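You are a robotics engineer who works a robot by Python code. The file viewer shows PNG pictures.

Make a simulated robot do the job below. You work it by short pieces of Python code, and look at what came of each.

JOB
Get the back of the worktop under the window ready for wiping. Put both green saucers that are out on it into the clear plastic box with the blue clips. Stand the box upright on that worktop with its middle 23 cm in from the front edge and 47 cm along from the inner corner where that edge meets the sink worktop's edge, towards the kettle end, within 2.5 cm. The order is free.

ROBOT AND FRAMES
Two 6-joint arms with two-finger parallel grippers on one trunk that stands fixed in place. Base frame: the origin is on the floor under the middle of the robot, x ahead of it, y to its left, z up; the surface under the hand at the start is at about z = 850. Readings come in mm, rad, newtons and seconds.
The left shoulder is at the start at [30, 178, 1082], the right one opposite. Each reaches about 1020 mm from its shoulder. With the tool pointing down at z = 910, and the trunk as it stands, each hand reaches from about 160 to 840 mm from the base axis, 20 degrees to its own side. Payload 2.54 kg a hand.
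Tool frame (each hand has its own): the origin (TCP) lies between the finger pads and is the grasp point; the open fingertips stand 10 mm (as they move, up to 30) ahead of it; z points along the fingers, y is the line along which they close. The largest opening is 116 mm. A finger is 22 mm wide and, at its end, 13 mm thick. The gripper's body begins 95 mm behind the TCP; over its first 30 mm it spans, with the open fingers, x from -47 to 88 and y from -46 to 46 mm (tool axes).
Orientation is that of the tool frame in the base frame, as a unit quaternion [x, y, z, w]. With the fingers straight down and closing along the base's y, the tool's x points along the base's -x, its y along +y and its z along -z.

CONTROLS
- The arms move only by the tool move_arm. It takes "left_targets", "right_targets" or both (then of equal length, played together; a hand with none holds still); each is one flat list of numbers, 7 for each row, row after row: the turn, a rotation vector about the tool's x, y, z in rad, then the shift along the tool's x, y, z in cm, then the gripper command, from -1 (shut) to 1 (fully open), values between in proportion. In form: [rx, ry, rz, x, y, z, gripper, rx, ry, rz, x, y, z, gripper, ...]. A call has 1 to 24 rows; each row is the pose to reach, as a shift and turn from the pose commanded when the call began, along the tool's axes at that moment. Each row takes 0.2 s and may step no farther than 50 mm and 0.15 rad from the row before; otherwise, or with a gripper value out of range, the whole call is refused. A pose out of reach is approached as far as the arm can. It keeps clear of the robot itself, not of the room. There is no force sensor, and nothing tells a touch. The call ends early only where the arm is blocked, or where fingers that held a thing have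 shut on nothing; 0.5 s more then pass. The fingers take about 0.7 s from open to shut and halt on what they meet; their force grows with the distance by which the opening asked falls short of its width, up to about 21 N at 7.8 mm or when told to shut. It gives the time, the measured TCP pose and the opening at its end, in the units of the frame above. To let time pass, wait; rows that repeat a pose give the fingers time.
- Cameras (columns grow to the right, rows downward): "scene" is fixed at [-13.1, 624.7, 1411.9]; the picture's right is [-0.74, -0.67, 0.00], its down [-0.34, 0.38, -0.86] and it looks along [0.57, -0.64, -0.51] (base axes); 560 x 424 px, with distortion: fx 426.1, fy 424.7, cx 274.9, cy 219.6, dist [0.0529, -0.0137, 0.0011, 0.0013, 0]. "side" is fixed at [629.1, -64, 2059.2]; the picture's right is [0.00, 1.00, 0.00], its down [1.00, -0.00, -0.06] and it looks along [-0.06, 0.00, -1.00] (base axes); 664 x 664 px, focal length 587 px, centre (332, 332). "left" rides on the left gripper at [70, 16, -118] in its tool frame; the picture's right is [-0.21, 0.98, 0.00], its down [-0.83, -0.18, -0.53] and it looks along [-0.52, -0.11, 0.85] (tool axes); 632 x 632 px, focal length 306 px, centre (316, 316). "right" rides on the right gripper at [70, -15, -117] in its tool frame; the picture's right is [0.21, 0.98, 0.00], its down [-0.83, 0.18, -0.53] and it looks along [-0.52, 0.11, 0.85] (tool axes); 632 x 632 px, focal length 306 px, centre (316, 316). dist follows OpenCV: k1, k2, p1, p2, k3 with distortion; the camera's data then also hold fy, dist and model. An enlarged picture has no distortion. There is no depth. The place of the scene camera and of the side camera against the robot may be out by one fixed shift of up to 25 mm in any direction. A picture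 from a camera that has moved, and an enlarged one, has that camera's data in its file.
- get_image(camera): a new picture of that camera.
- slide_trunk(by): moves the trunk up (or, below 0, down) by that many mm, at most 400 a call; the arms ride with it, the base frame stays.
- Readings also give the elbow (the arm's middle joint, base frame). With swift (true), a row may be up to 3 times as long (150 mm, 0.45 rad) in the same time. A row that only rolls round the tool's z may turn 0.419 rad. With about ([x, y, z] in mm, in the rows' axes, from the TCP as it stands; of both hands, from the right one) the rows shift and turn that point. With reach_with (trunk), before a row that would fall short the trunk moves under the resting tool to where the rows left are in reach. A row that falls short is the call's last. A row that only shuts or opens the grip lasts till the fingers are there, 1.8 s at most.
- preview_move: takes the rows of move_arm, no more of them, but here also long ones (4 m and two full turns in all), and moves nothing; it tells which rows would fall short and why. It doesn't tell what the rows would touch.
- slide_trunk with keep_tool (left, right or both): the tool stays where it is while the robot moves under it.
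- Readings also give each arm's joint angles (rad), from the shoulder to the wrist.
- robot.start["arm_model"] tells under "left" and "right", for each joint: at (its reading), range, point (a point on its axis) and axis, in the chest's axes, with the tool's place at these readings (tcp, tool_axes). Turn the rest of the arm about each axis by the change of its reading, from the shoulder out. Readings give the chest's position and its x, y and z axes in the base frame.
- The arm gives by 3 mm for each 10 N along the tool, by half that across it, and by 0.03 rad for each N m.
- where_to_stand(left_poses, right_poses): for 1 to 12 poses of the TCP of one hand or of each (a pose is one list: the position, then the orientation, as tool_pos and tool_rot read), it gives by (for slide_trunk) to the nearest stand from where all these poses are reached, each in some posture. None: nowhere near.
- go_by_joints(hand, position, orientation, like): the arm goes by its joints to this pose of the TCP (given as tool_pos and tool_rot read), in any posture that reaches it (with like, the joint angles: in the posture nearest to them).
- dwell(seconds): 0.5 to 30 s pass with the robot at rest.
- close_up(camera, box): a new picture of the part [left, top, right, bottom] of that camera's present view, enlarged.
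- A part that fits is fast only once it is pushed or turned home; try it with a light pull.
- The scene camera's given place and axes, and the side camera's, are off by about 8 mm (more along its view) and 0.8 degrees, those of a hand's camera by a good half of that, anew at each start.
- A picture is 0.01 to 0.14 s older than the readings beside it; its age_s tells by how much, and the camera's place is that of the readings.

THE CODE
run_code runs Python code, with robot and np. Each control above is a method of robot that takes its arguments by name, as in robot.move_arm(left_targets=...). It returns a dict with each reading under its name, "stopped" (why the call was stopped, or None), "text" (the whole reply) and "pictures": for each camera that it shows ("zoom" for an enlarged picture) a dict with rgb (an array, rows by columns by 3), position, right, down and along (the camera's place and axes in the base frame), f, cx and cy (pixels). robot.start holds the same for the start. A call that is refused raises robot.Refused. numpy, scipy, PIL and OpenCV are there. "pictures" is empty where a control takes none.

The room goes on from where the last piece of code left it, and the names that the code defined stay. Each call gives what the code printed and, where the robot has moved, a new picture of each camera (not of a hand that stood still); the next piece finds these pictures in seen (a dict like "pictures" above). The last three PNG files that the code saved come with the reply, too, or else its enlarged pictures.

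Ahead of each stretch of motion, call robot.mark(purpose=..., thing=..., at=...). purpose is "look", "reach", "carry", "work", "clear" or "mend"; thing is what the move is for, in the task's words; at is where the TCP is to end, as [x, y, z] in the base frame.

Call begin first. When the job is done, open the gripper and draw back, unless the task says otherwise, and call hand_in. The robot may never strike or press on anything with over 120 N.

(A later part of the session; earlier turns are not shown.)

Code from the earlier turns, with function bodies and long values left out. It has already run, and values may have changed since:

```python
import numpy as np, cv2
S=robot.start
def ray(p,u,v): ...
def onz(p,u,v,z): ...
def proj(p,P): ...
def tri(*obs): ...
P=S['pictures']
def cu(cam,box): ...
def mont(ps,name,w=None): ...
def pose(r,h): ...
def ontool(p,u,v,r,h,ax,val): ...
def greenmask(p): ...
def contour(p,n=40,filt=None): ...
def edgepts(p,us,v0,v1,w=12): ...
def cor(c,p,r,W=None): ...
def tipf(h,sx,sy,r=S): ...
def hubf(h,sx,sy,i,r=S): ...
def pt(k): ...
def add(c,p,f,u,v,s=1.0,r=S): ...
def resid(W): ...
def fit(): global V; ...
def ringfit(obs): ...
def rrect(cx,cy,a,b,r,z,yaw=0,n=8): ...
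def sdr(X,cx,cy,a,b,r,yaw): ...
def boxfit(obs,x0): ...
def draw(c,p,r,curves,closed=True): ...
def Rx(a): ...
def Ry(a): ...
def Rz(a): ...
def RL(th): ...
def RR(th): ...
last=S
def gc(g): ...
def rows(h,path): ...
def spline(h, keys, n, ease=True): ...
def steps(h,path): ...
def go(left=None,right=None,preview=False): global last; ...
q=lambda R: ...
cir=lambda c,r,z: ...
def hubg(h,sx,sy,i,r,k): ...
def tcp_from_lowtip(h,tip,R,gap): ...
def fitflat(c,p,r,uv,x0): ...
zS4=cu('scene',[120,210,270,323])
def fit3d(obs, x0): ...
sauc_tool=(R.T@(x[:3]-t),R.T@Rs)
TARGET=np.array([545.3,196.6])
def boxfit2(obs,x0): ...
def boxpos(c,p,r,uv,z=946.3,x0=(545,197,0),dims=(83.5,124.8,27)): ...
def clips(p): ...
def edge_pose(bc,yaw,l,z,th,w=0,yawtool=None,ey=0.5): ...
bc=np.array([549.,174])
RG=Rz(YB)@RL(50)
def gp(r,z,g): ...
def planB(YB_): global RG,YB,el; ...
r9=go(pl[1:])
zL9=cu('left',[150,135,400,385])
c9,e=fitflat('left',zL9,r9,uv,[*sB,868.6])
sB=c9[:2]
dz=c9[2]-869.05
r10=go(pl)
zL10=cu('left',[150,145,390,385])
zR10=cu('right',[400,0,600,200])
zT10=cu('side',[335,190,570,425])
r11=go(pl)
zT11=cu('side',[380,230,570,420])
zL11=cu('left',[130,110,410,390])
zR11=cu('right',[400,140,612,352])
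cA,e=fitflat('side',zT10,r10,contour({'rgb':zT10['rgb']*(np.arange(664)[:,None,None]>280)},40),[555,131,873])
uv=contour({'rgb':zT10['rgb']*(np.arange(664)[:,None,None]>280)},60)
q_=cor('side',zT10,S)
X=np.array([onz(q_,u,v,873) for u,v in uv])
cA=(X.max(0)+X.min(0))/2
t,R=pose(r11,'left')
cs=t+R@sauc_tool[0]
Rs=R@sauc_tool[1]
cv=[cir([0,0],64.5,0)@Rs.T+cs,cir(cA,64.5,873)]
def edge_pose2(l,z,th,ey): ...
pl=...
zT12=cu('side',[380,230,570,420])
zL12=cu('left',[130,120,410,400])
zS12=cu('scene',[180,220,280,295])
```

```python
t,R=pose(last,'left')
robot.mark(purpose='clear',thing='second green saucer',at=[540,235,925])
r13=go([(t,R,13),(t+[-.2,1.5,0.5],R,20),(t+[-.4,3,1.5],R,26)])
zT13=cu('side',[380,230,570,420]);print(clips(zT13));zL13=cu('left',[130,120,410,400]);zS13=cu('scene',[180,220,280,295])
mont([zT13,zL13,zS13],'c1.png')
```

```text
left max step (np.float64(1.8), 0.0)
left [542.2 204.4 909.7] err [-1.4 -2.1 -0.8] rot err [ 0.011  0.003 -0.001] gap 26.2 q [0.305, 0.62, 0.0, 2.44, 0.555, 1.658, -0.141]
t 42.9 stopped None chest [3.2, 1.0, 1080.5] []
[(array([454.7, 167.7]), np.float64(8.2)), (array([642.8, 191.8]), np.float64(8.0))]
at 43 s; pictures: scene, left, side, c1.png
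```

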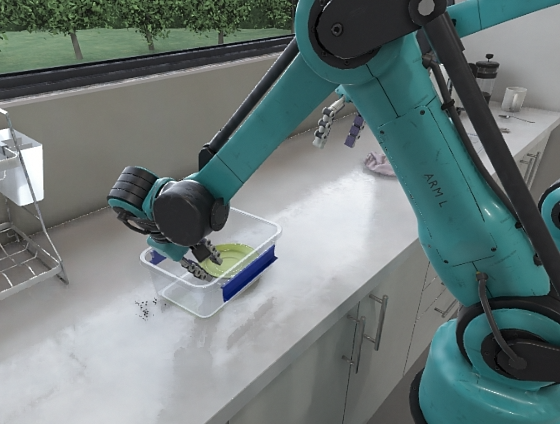

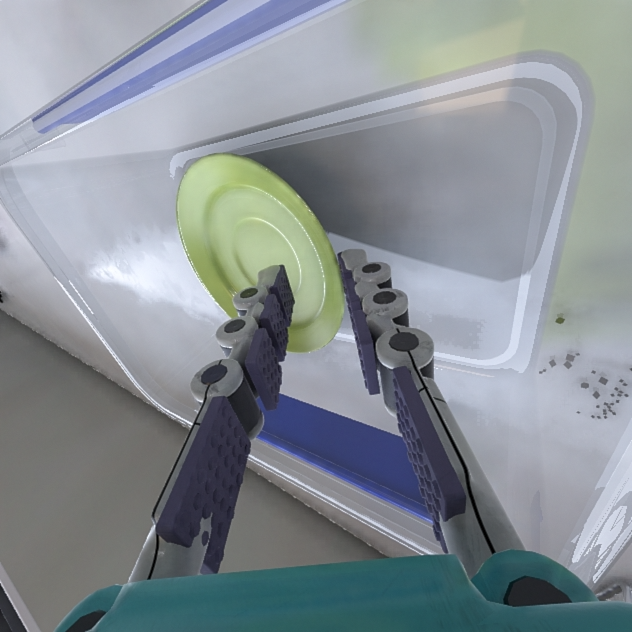

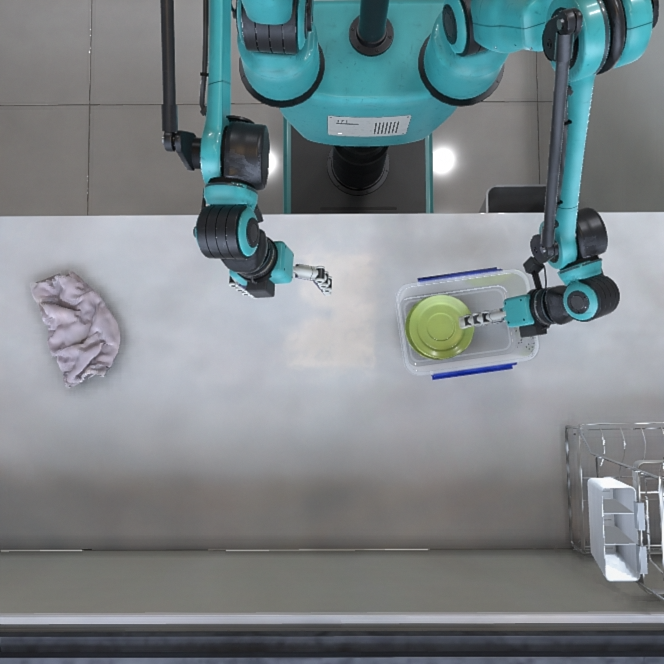

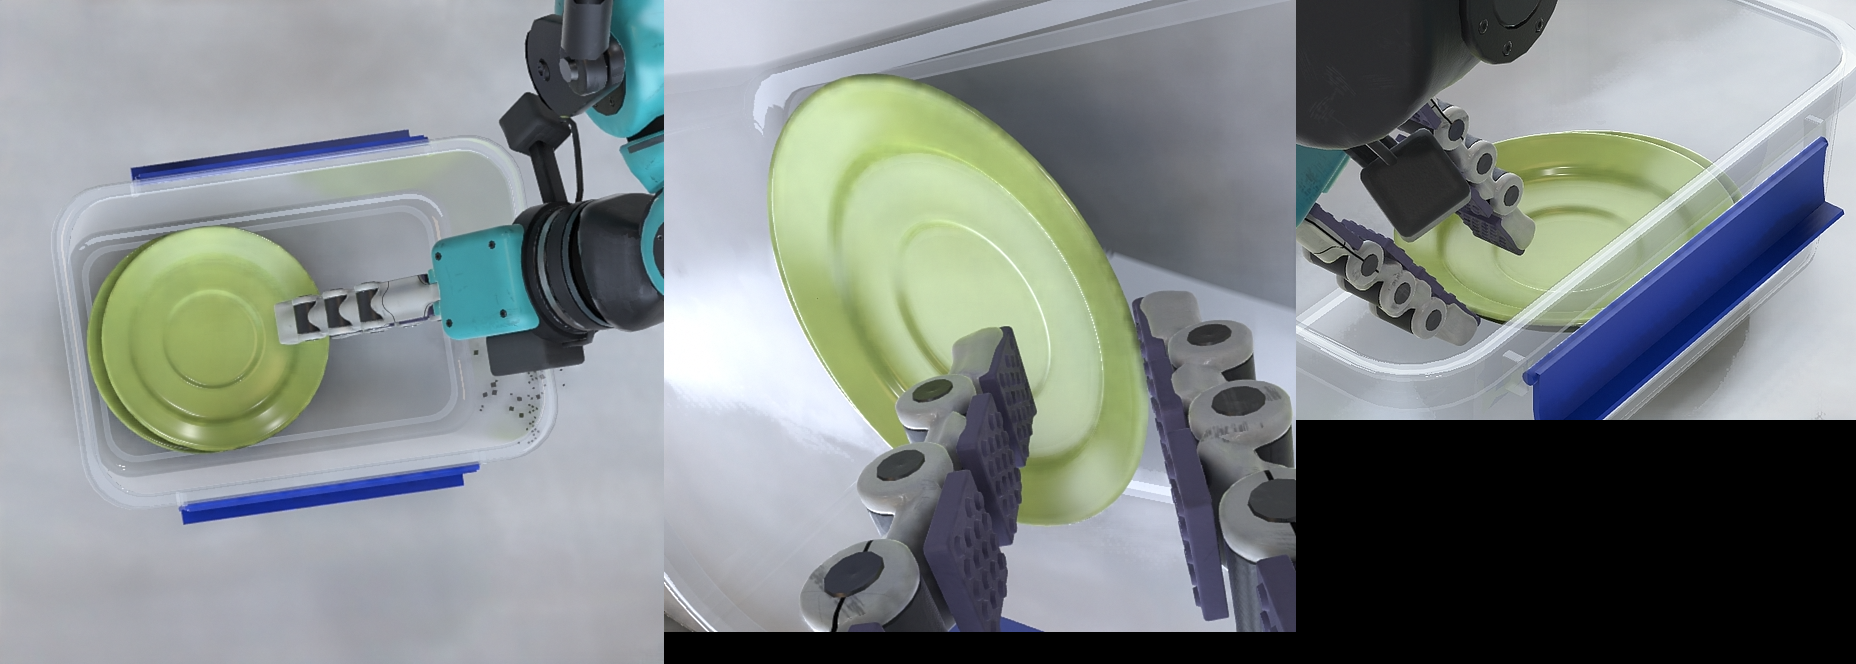

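```python
def bp(c,l,z,th,yaw=8,g=26): return (np.r_[c[:2],0]+Rz(yaw)@np.array([0,l,z]),Rz(yaw)@RL(th),g)
pl=[bp(bc,*a) for a in [(35,913,60),(45,921,66),(57,924,73),(68,922,80),(78,919,86),(85,917,90)]]
pl+=[bp(bc+a*(TARGET-bc),85.5,917,90) for a in (.3,.6,.85,1)]
robot.mark(purpose='mend',thing='clear plastic box with the blue clips',at=[float(v) for v in pl[-1][0]])
r14=go(pl)
zT14=cu('side',[380,230,570,420]);print(clips(zT14));zS14=cu('scene',[100,190,300,340]);zR14=cu('right',[420,140,632,352])
mont([zT14,zS14,zR14],'c1.png')
```

```text
left max step (np.float64(12.8), 0.122)
left [533.3 280.7 919.1] err [-0.101 -0.568  2.1  ] rot err [ 0.    -0.004 -0.002] gap 25.7 q [0.202, 0.511, 0.0, 2.325, 0.002, 1.566, -0.065]
t 45.2 stopped None chest [3.1, 0.8, 1080.5] []
[(array([452.6, 183.9]), np.float64(8.1)), (array([639.9, 214.3]), np.float64(8.4))]
at 47 s; pictures: scene, left, side, c1.png
```

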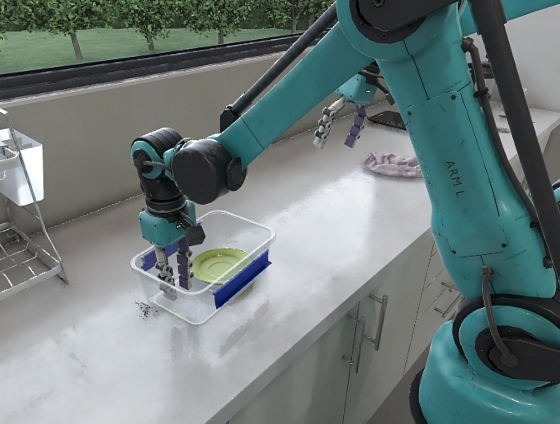

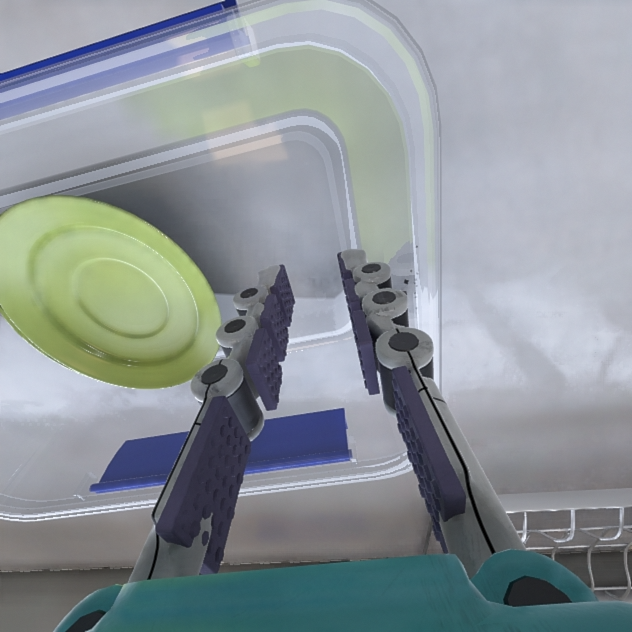

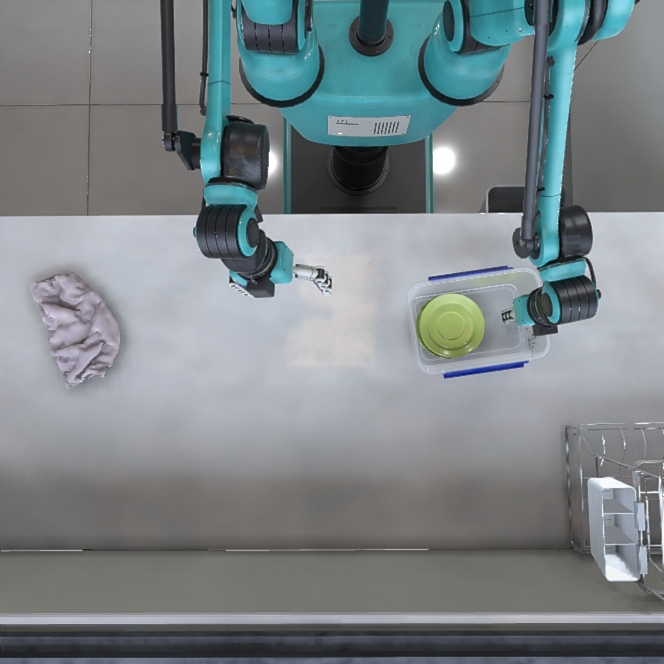

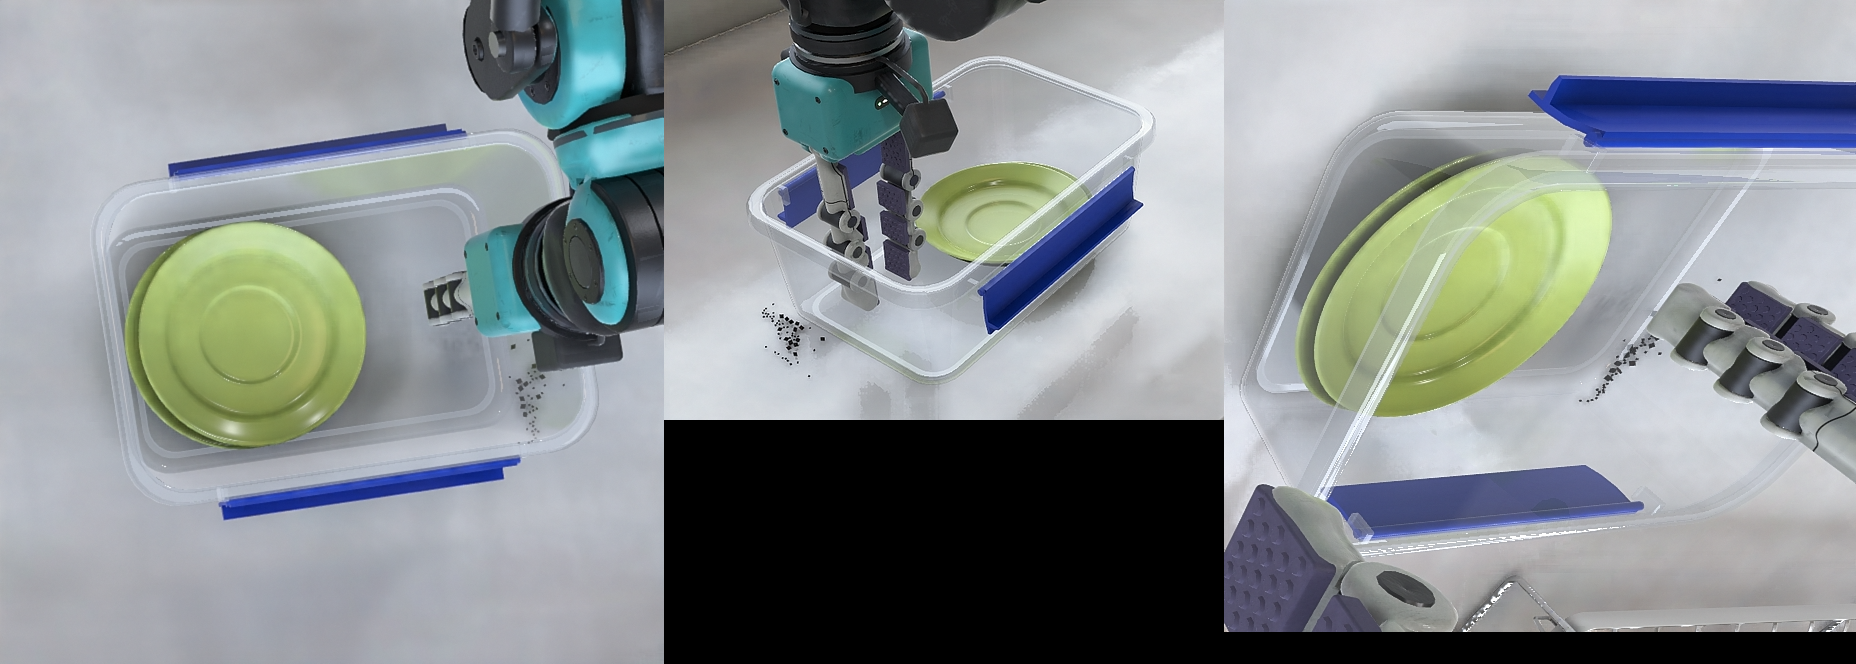

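```python
t,R=pose(last,'left');e8=Rz(8)@[0,1,0]
pl=[(t+l*e8+[dx,0,z],R,g) for l,dx,z,g in [(-6,0,2,26),(-12,0,16,26),(-14,0,46,26),(-13,0,84,26),(-4,-4,122,40),(12,-12,152,75),(26,-19,170,105),(32,-22,176,116)]]
robot.mark(purpose='clear',thing='clear plastic box with the blue clips',at=[float(v) for v in pl[-1][0]])
r15=go(pl)
import time
for i in range(3):
    zT15=cu('side',[380,230,570,420]);print(clips(zT15));time.sleep(1)
zS15=cu('scene',[100,190,300,340])
mont([zT15,zS15],'c1.png')
```

```text
left max step (np.float64(39.4), 0.0)
left [ 508.3  313.7 1094.4] err [ 1.454  1.311 -0.7  ] rot err [ 0.004  0.    -0.002] gap 116.2 q [0.276, 0.218, 0.0, 1.836, -0.002, 1.562, -0.14]
t 49.8 stopped None chest [2.9, 0.9, 1080.5] []
[(array([452.3, 187. ]), np.float64(7.9)), (array([639.9, 214.4]), np.float64(8.5))]
[(array([452.3, 187. ]), np.float64(7.9)), (array([639.9, 214.4]), np.float64(8.5))]
[(array([452.3, 187.2]), np.float64(7.9)), (array([639.9, 214.4]), np.float64(8.5))]
at 51 s; pictures: scene, left, side, c1.png
```

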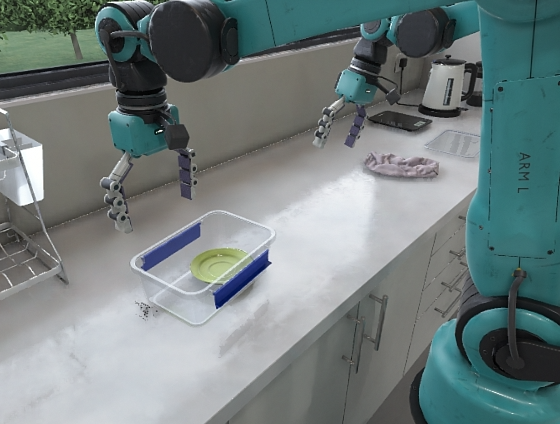

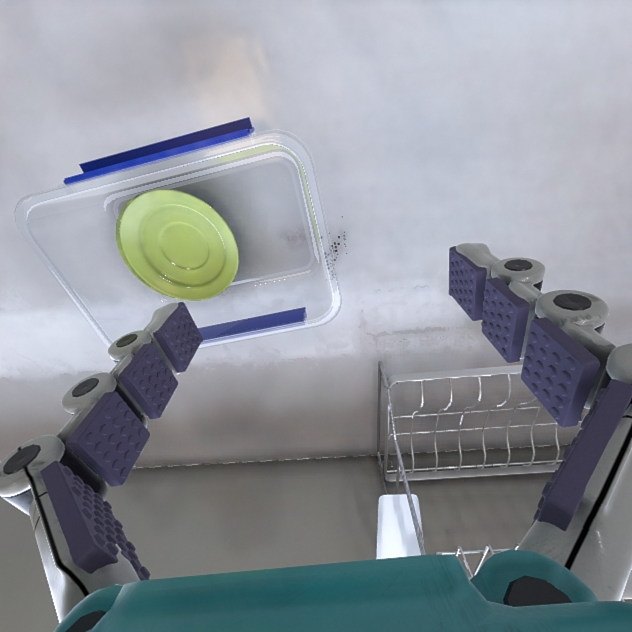

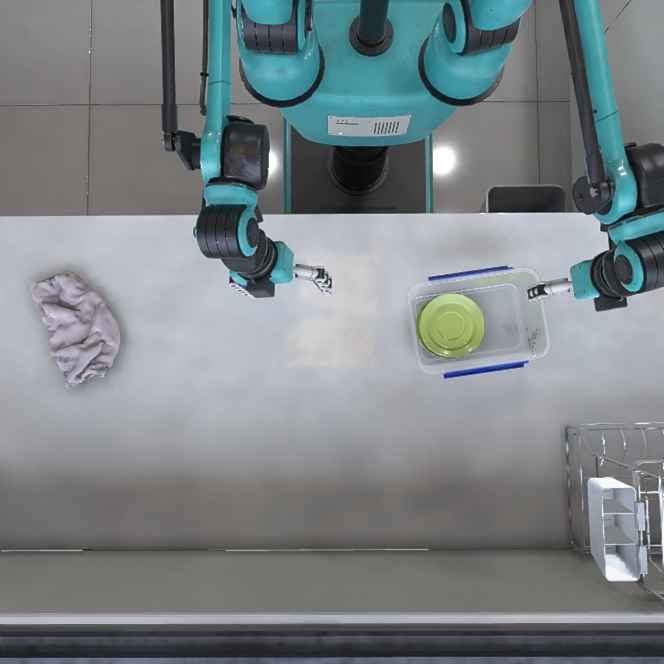

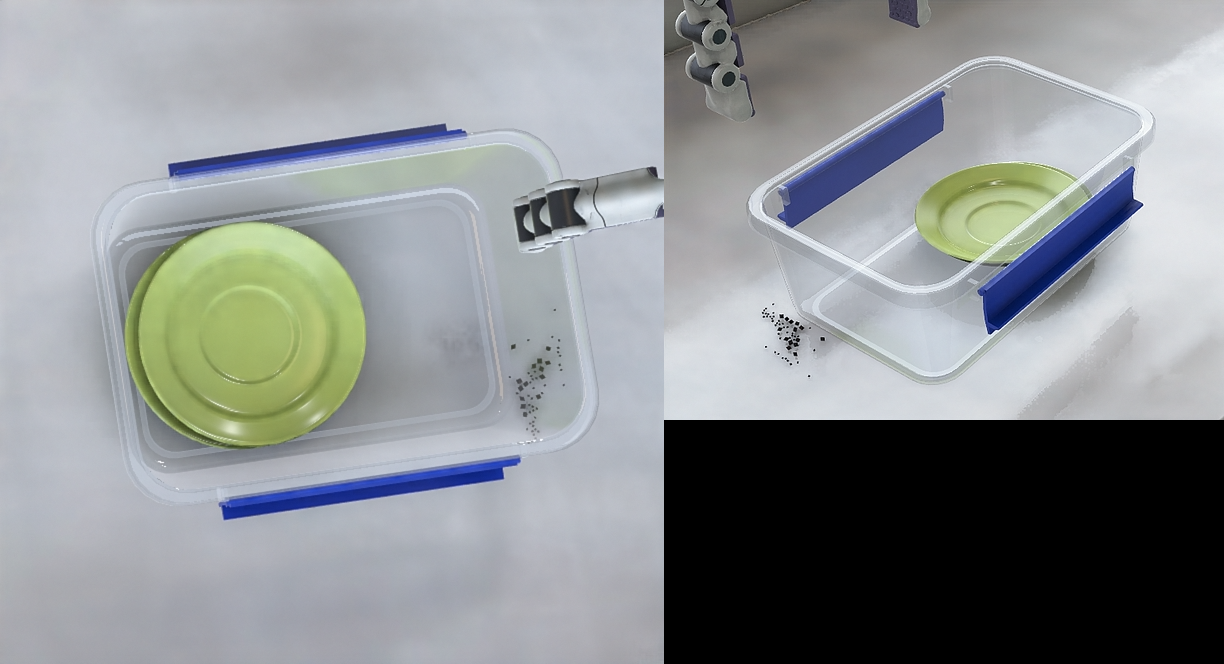

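```python
r16=robot.dwell(seconds=5)
zT16=cu('side',[380,230,570,420]);print(clips(zT16))
b=boxpos('side',zT16,r16,[(200,179),(450,142),(108,280),(127,430),(250,488),(480,455),(590,380),(574,270)],z=948,x0=(546,196,0.14))
bf2=boxpos('side',zT16,r16,[(360,213),(420,204),(360,428),(440,416),(487,330),(478,260),(142,420),(122,275)],z=853,x0=(546,196,0.14),dims=(63.2,104.4,15))
for c in(b,bf2): print('in from front',c[0]-315.3,'from corner',666.6-c[1])
a=robot.get_image(camera='side')['pictures']['side'];s=robot.get_image(camera='scene')['pictures']['scene']
mont([P['side'],a],'c1.png');mont([P['scene'],s],'c2.png')
print('specks before',onz(cor('scene',zS4,S),218,320,851),onz(cor('scene',zS4,S),172,357,851),'after',onz(cor('scene',zS15,S),122,330,851))
```

```text
[(array([452.3, 187. ]), np.float64(7.9)), (array([639.9, 214.5]), np.float64(8.5))]
side [545.949 196.815   0.131] [ 0.7  2.2 -0.1  1.4  1.6  0.8  0.1  0.9]
side [544.702 197.779   0.123] [-1.  -0.2 -0.2 -1.1 -0.8  0.1 -0.3 -0.3]
in from front 230.64914597378214 from corner 469.7853153700552
in from front 229.40242739992237 from corner 468.8206413281521
specks before [564.867 262.381 851.   ] [558.765 296.116 851.   ] after [585.932 327.28  851.   ]
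at 56 s; pictures: scene, side, c1.png, c2.png
```

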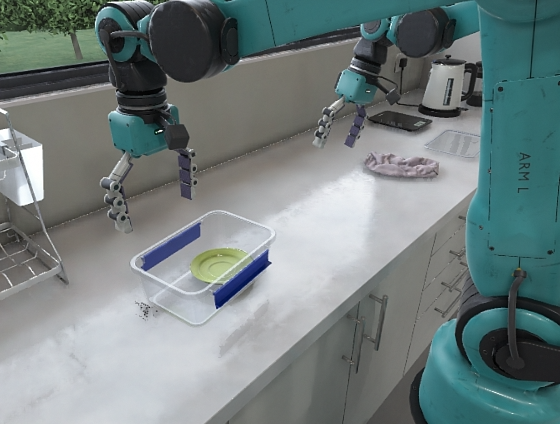

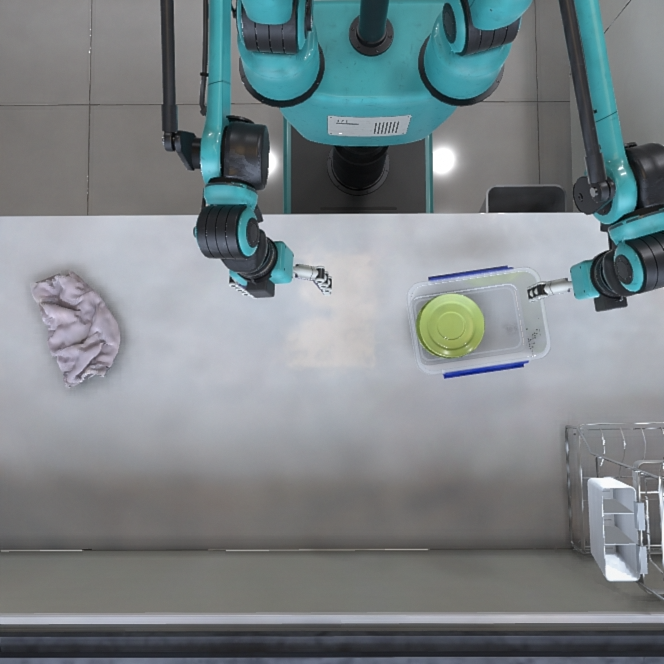

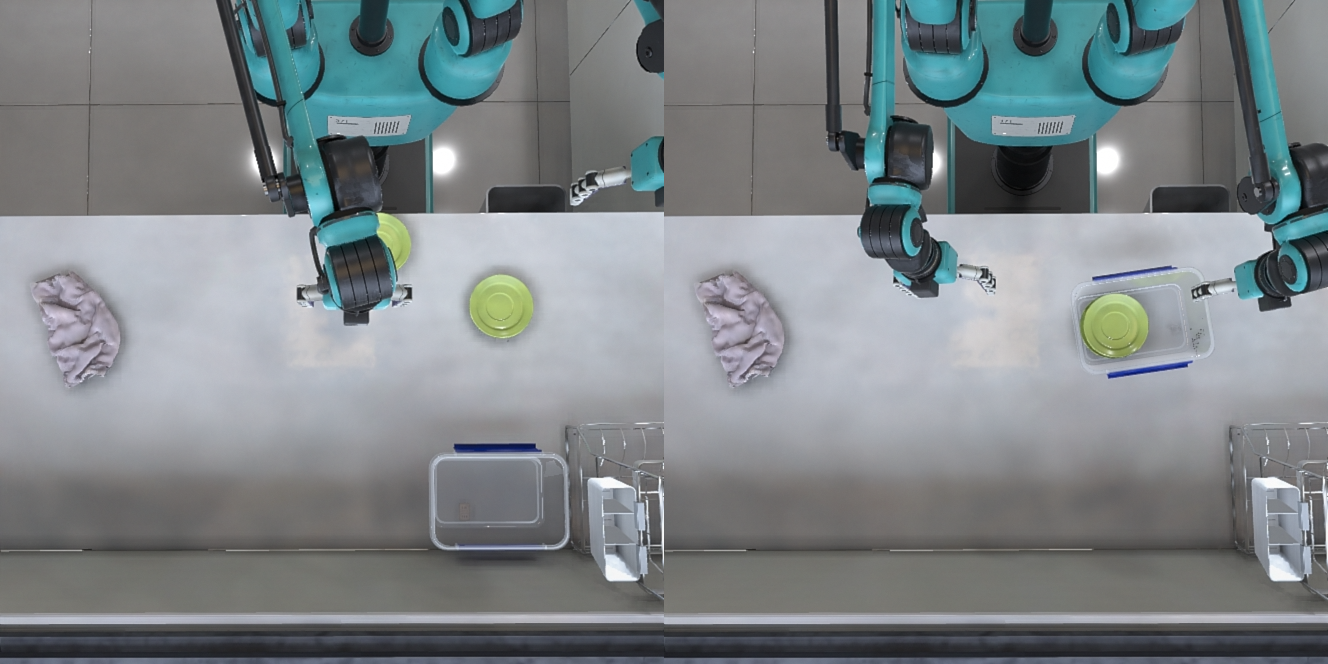

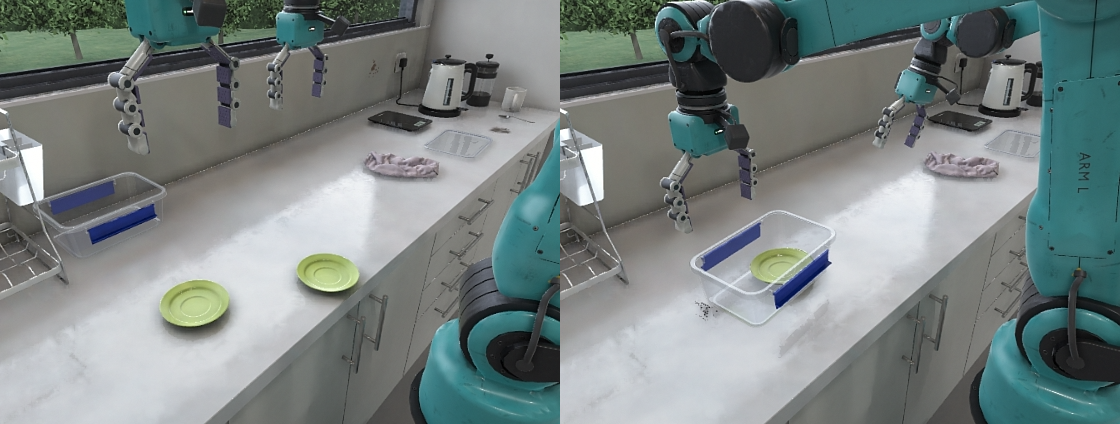

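Request:
hand_in()

```text
Handed in.
```

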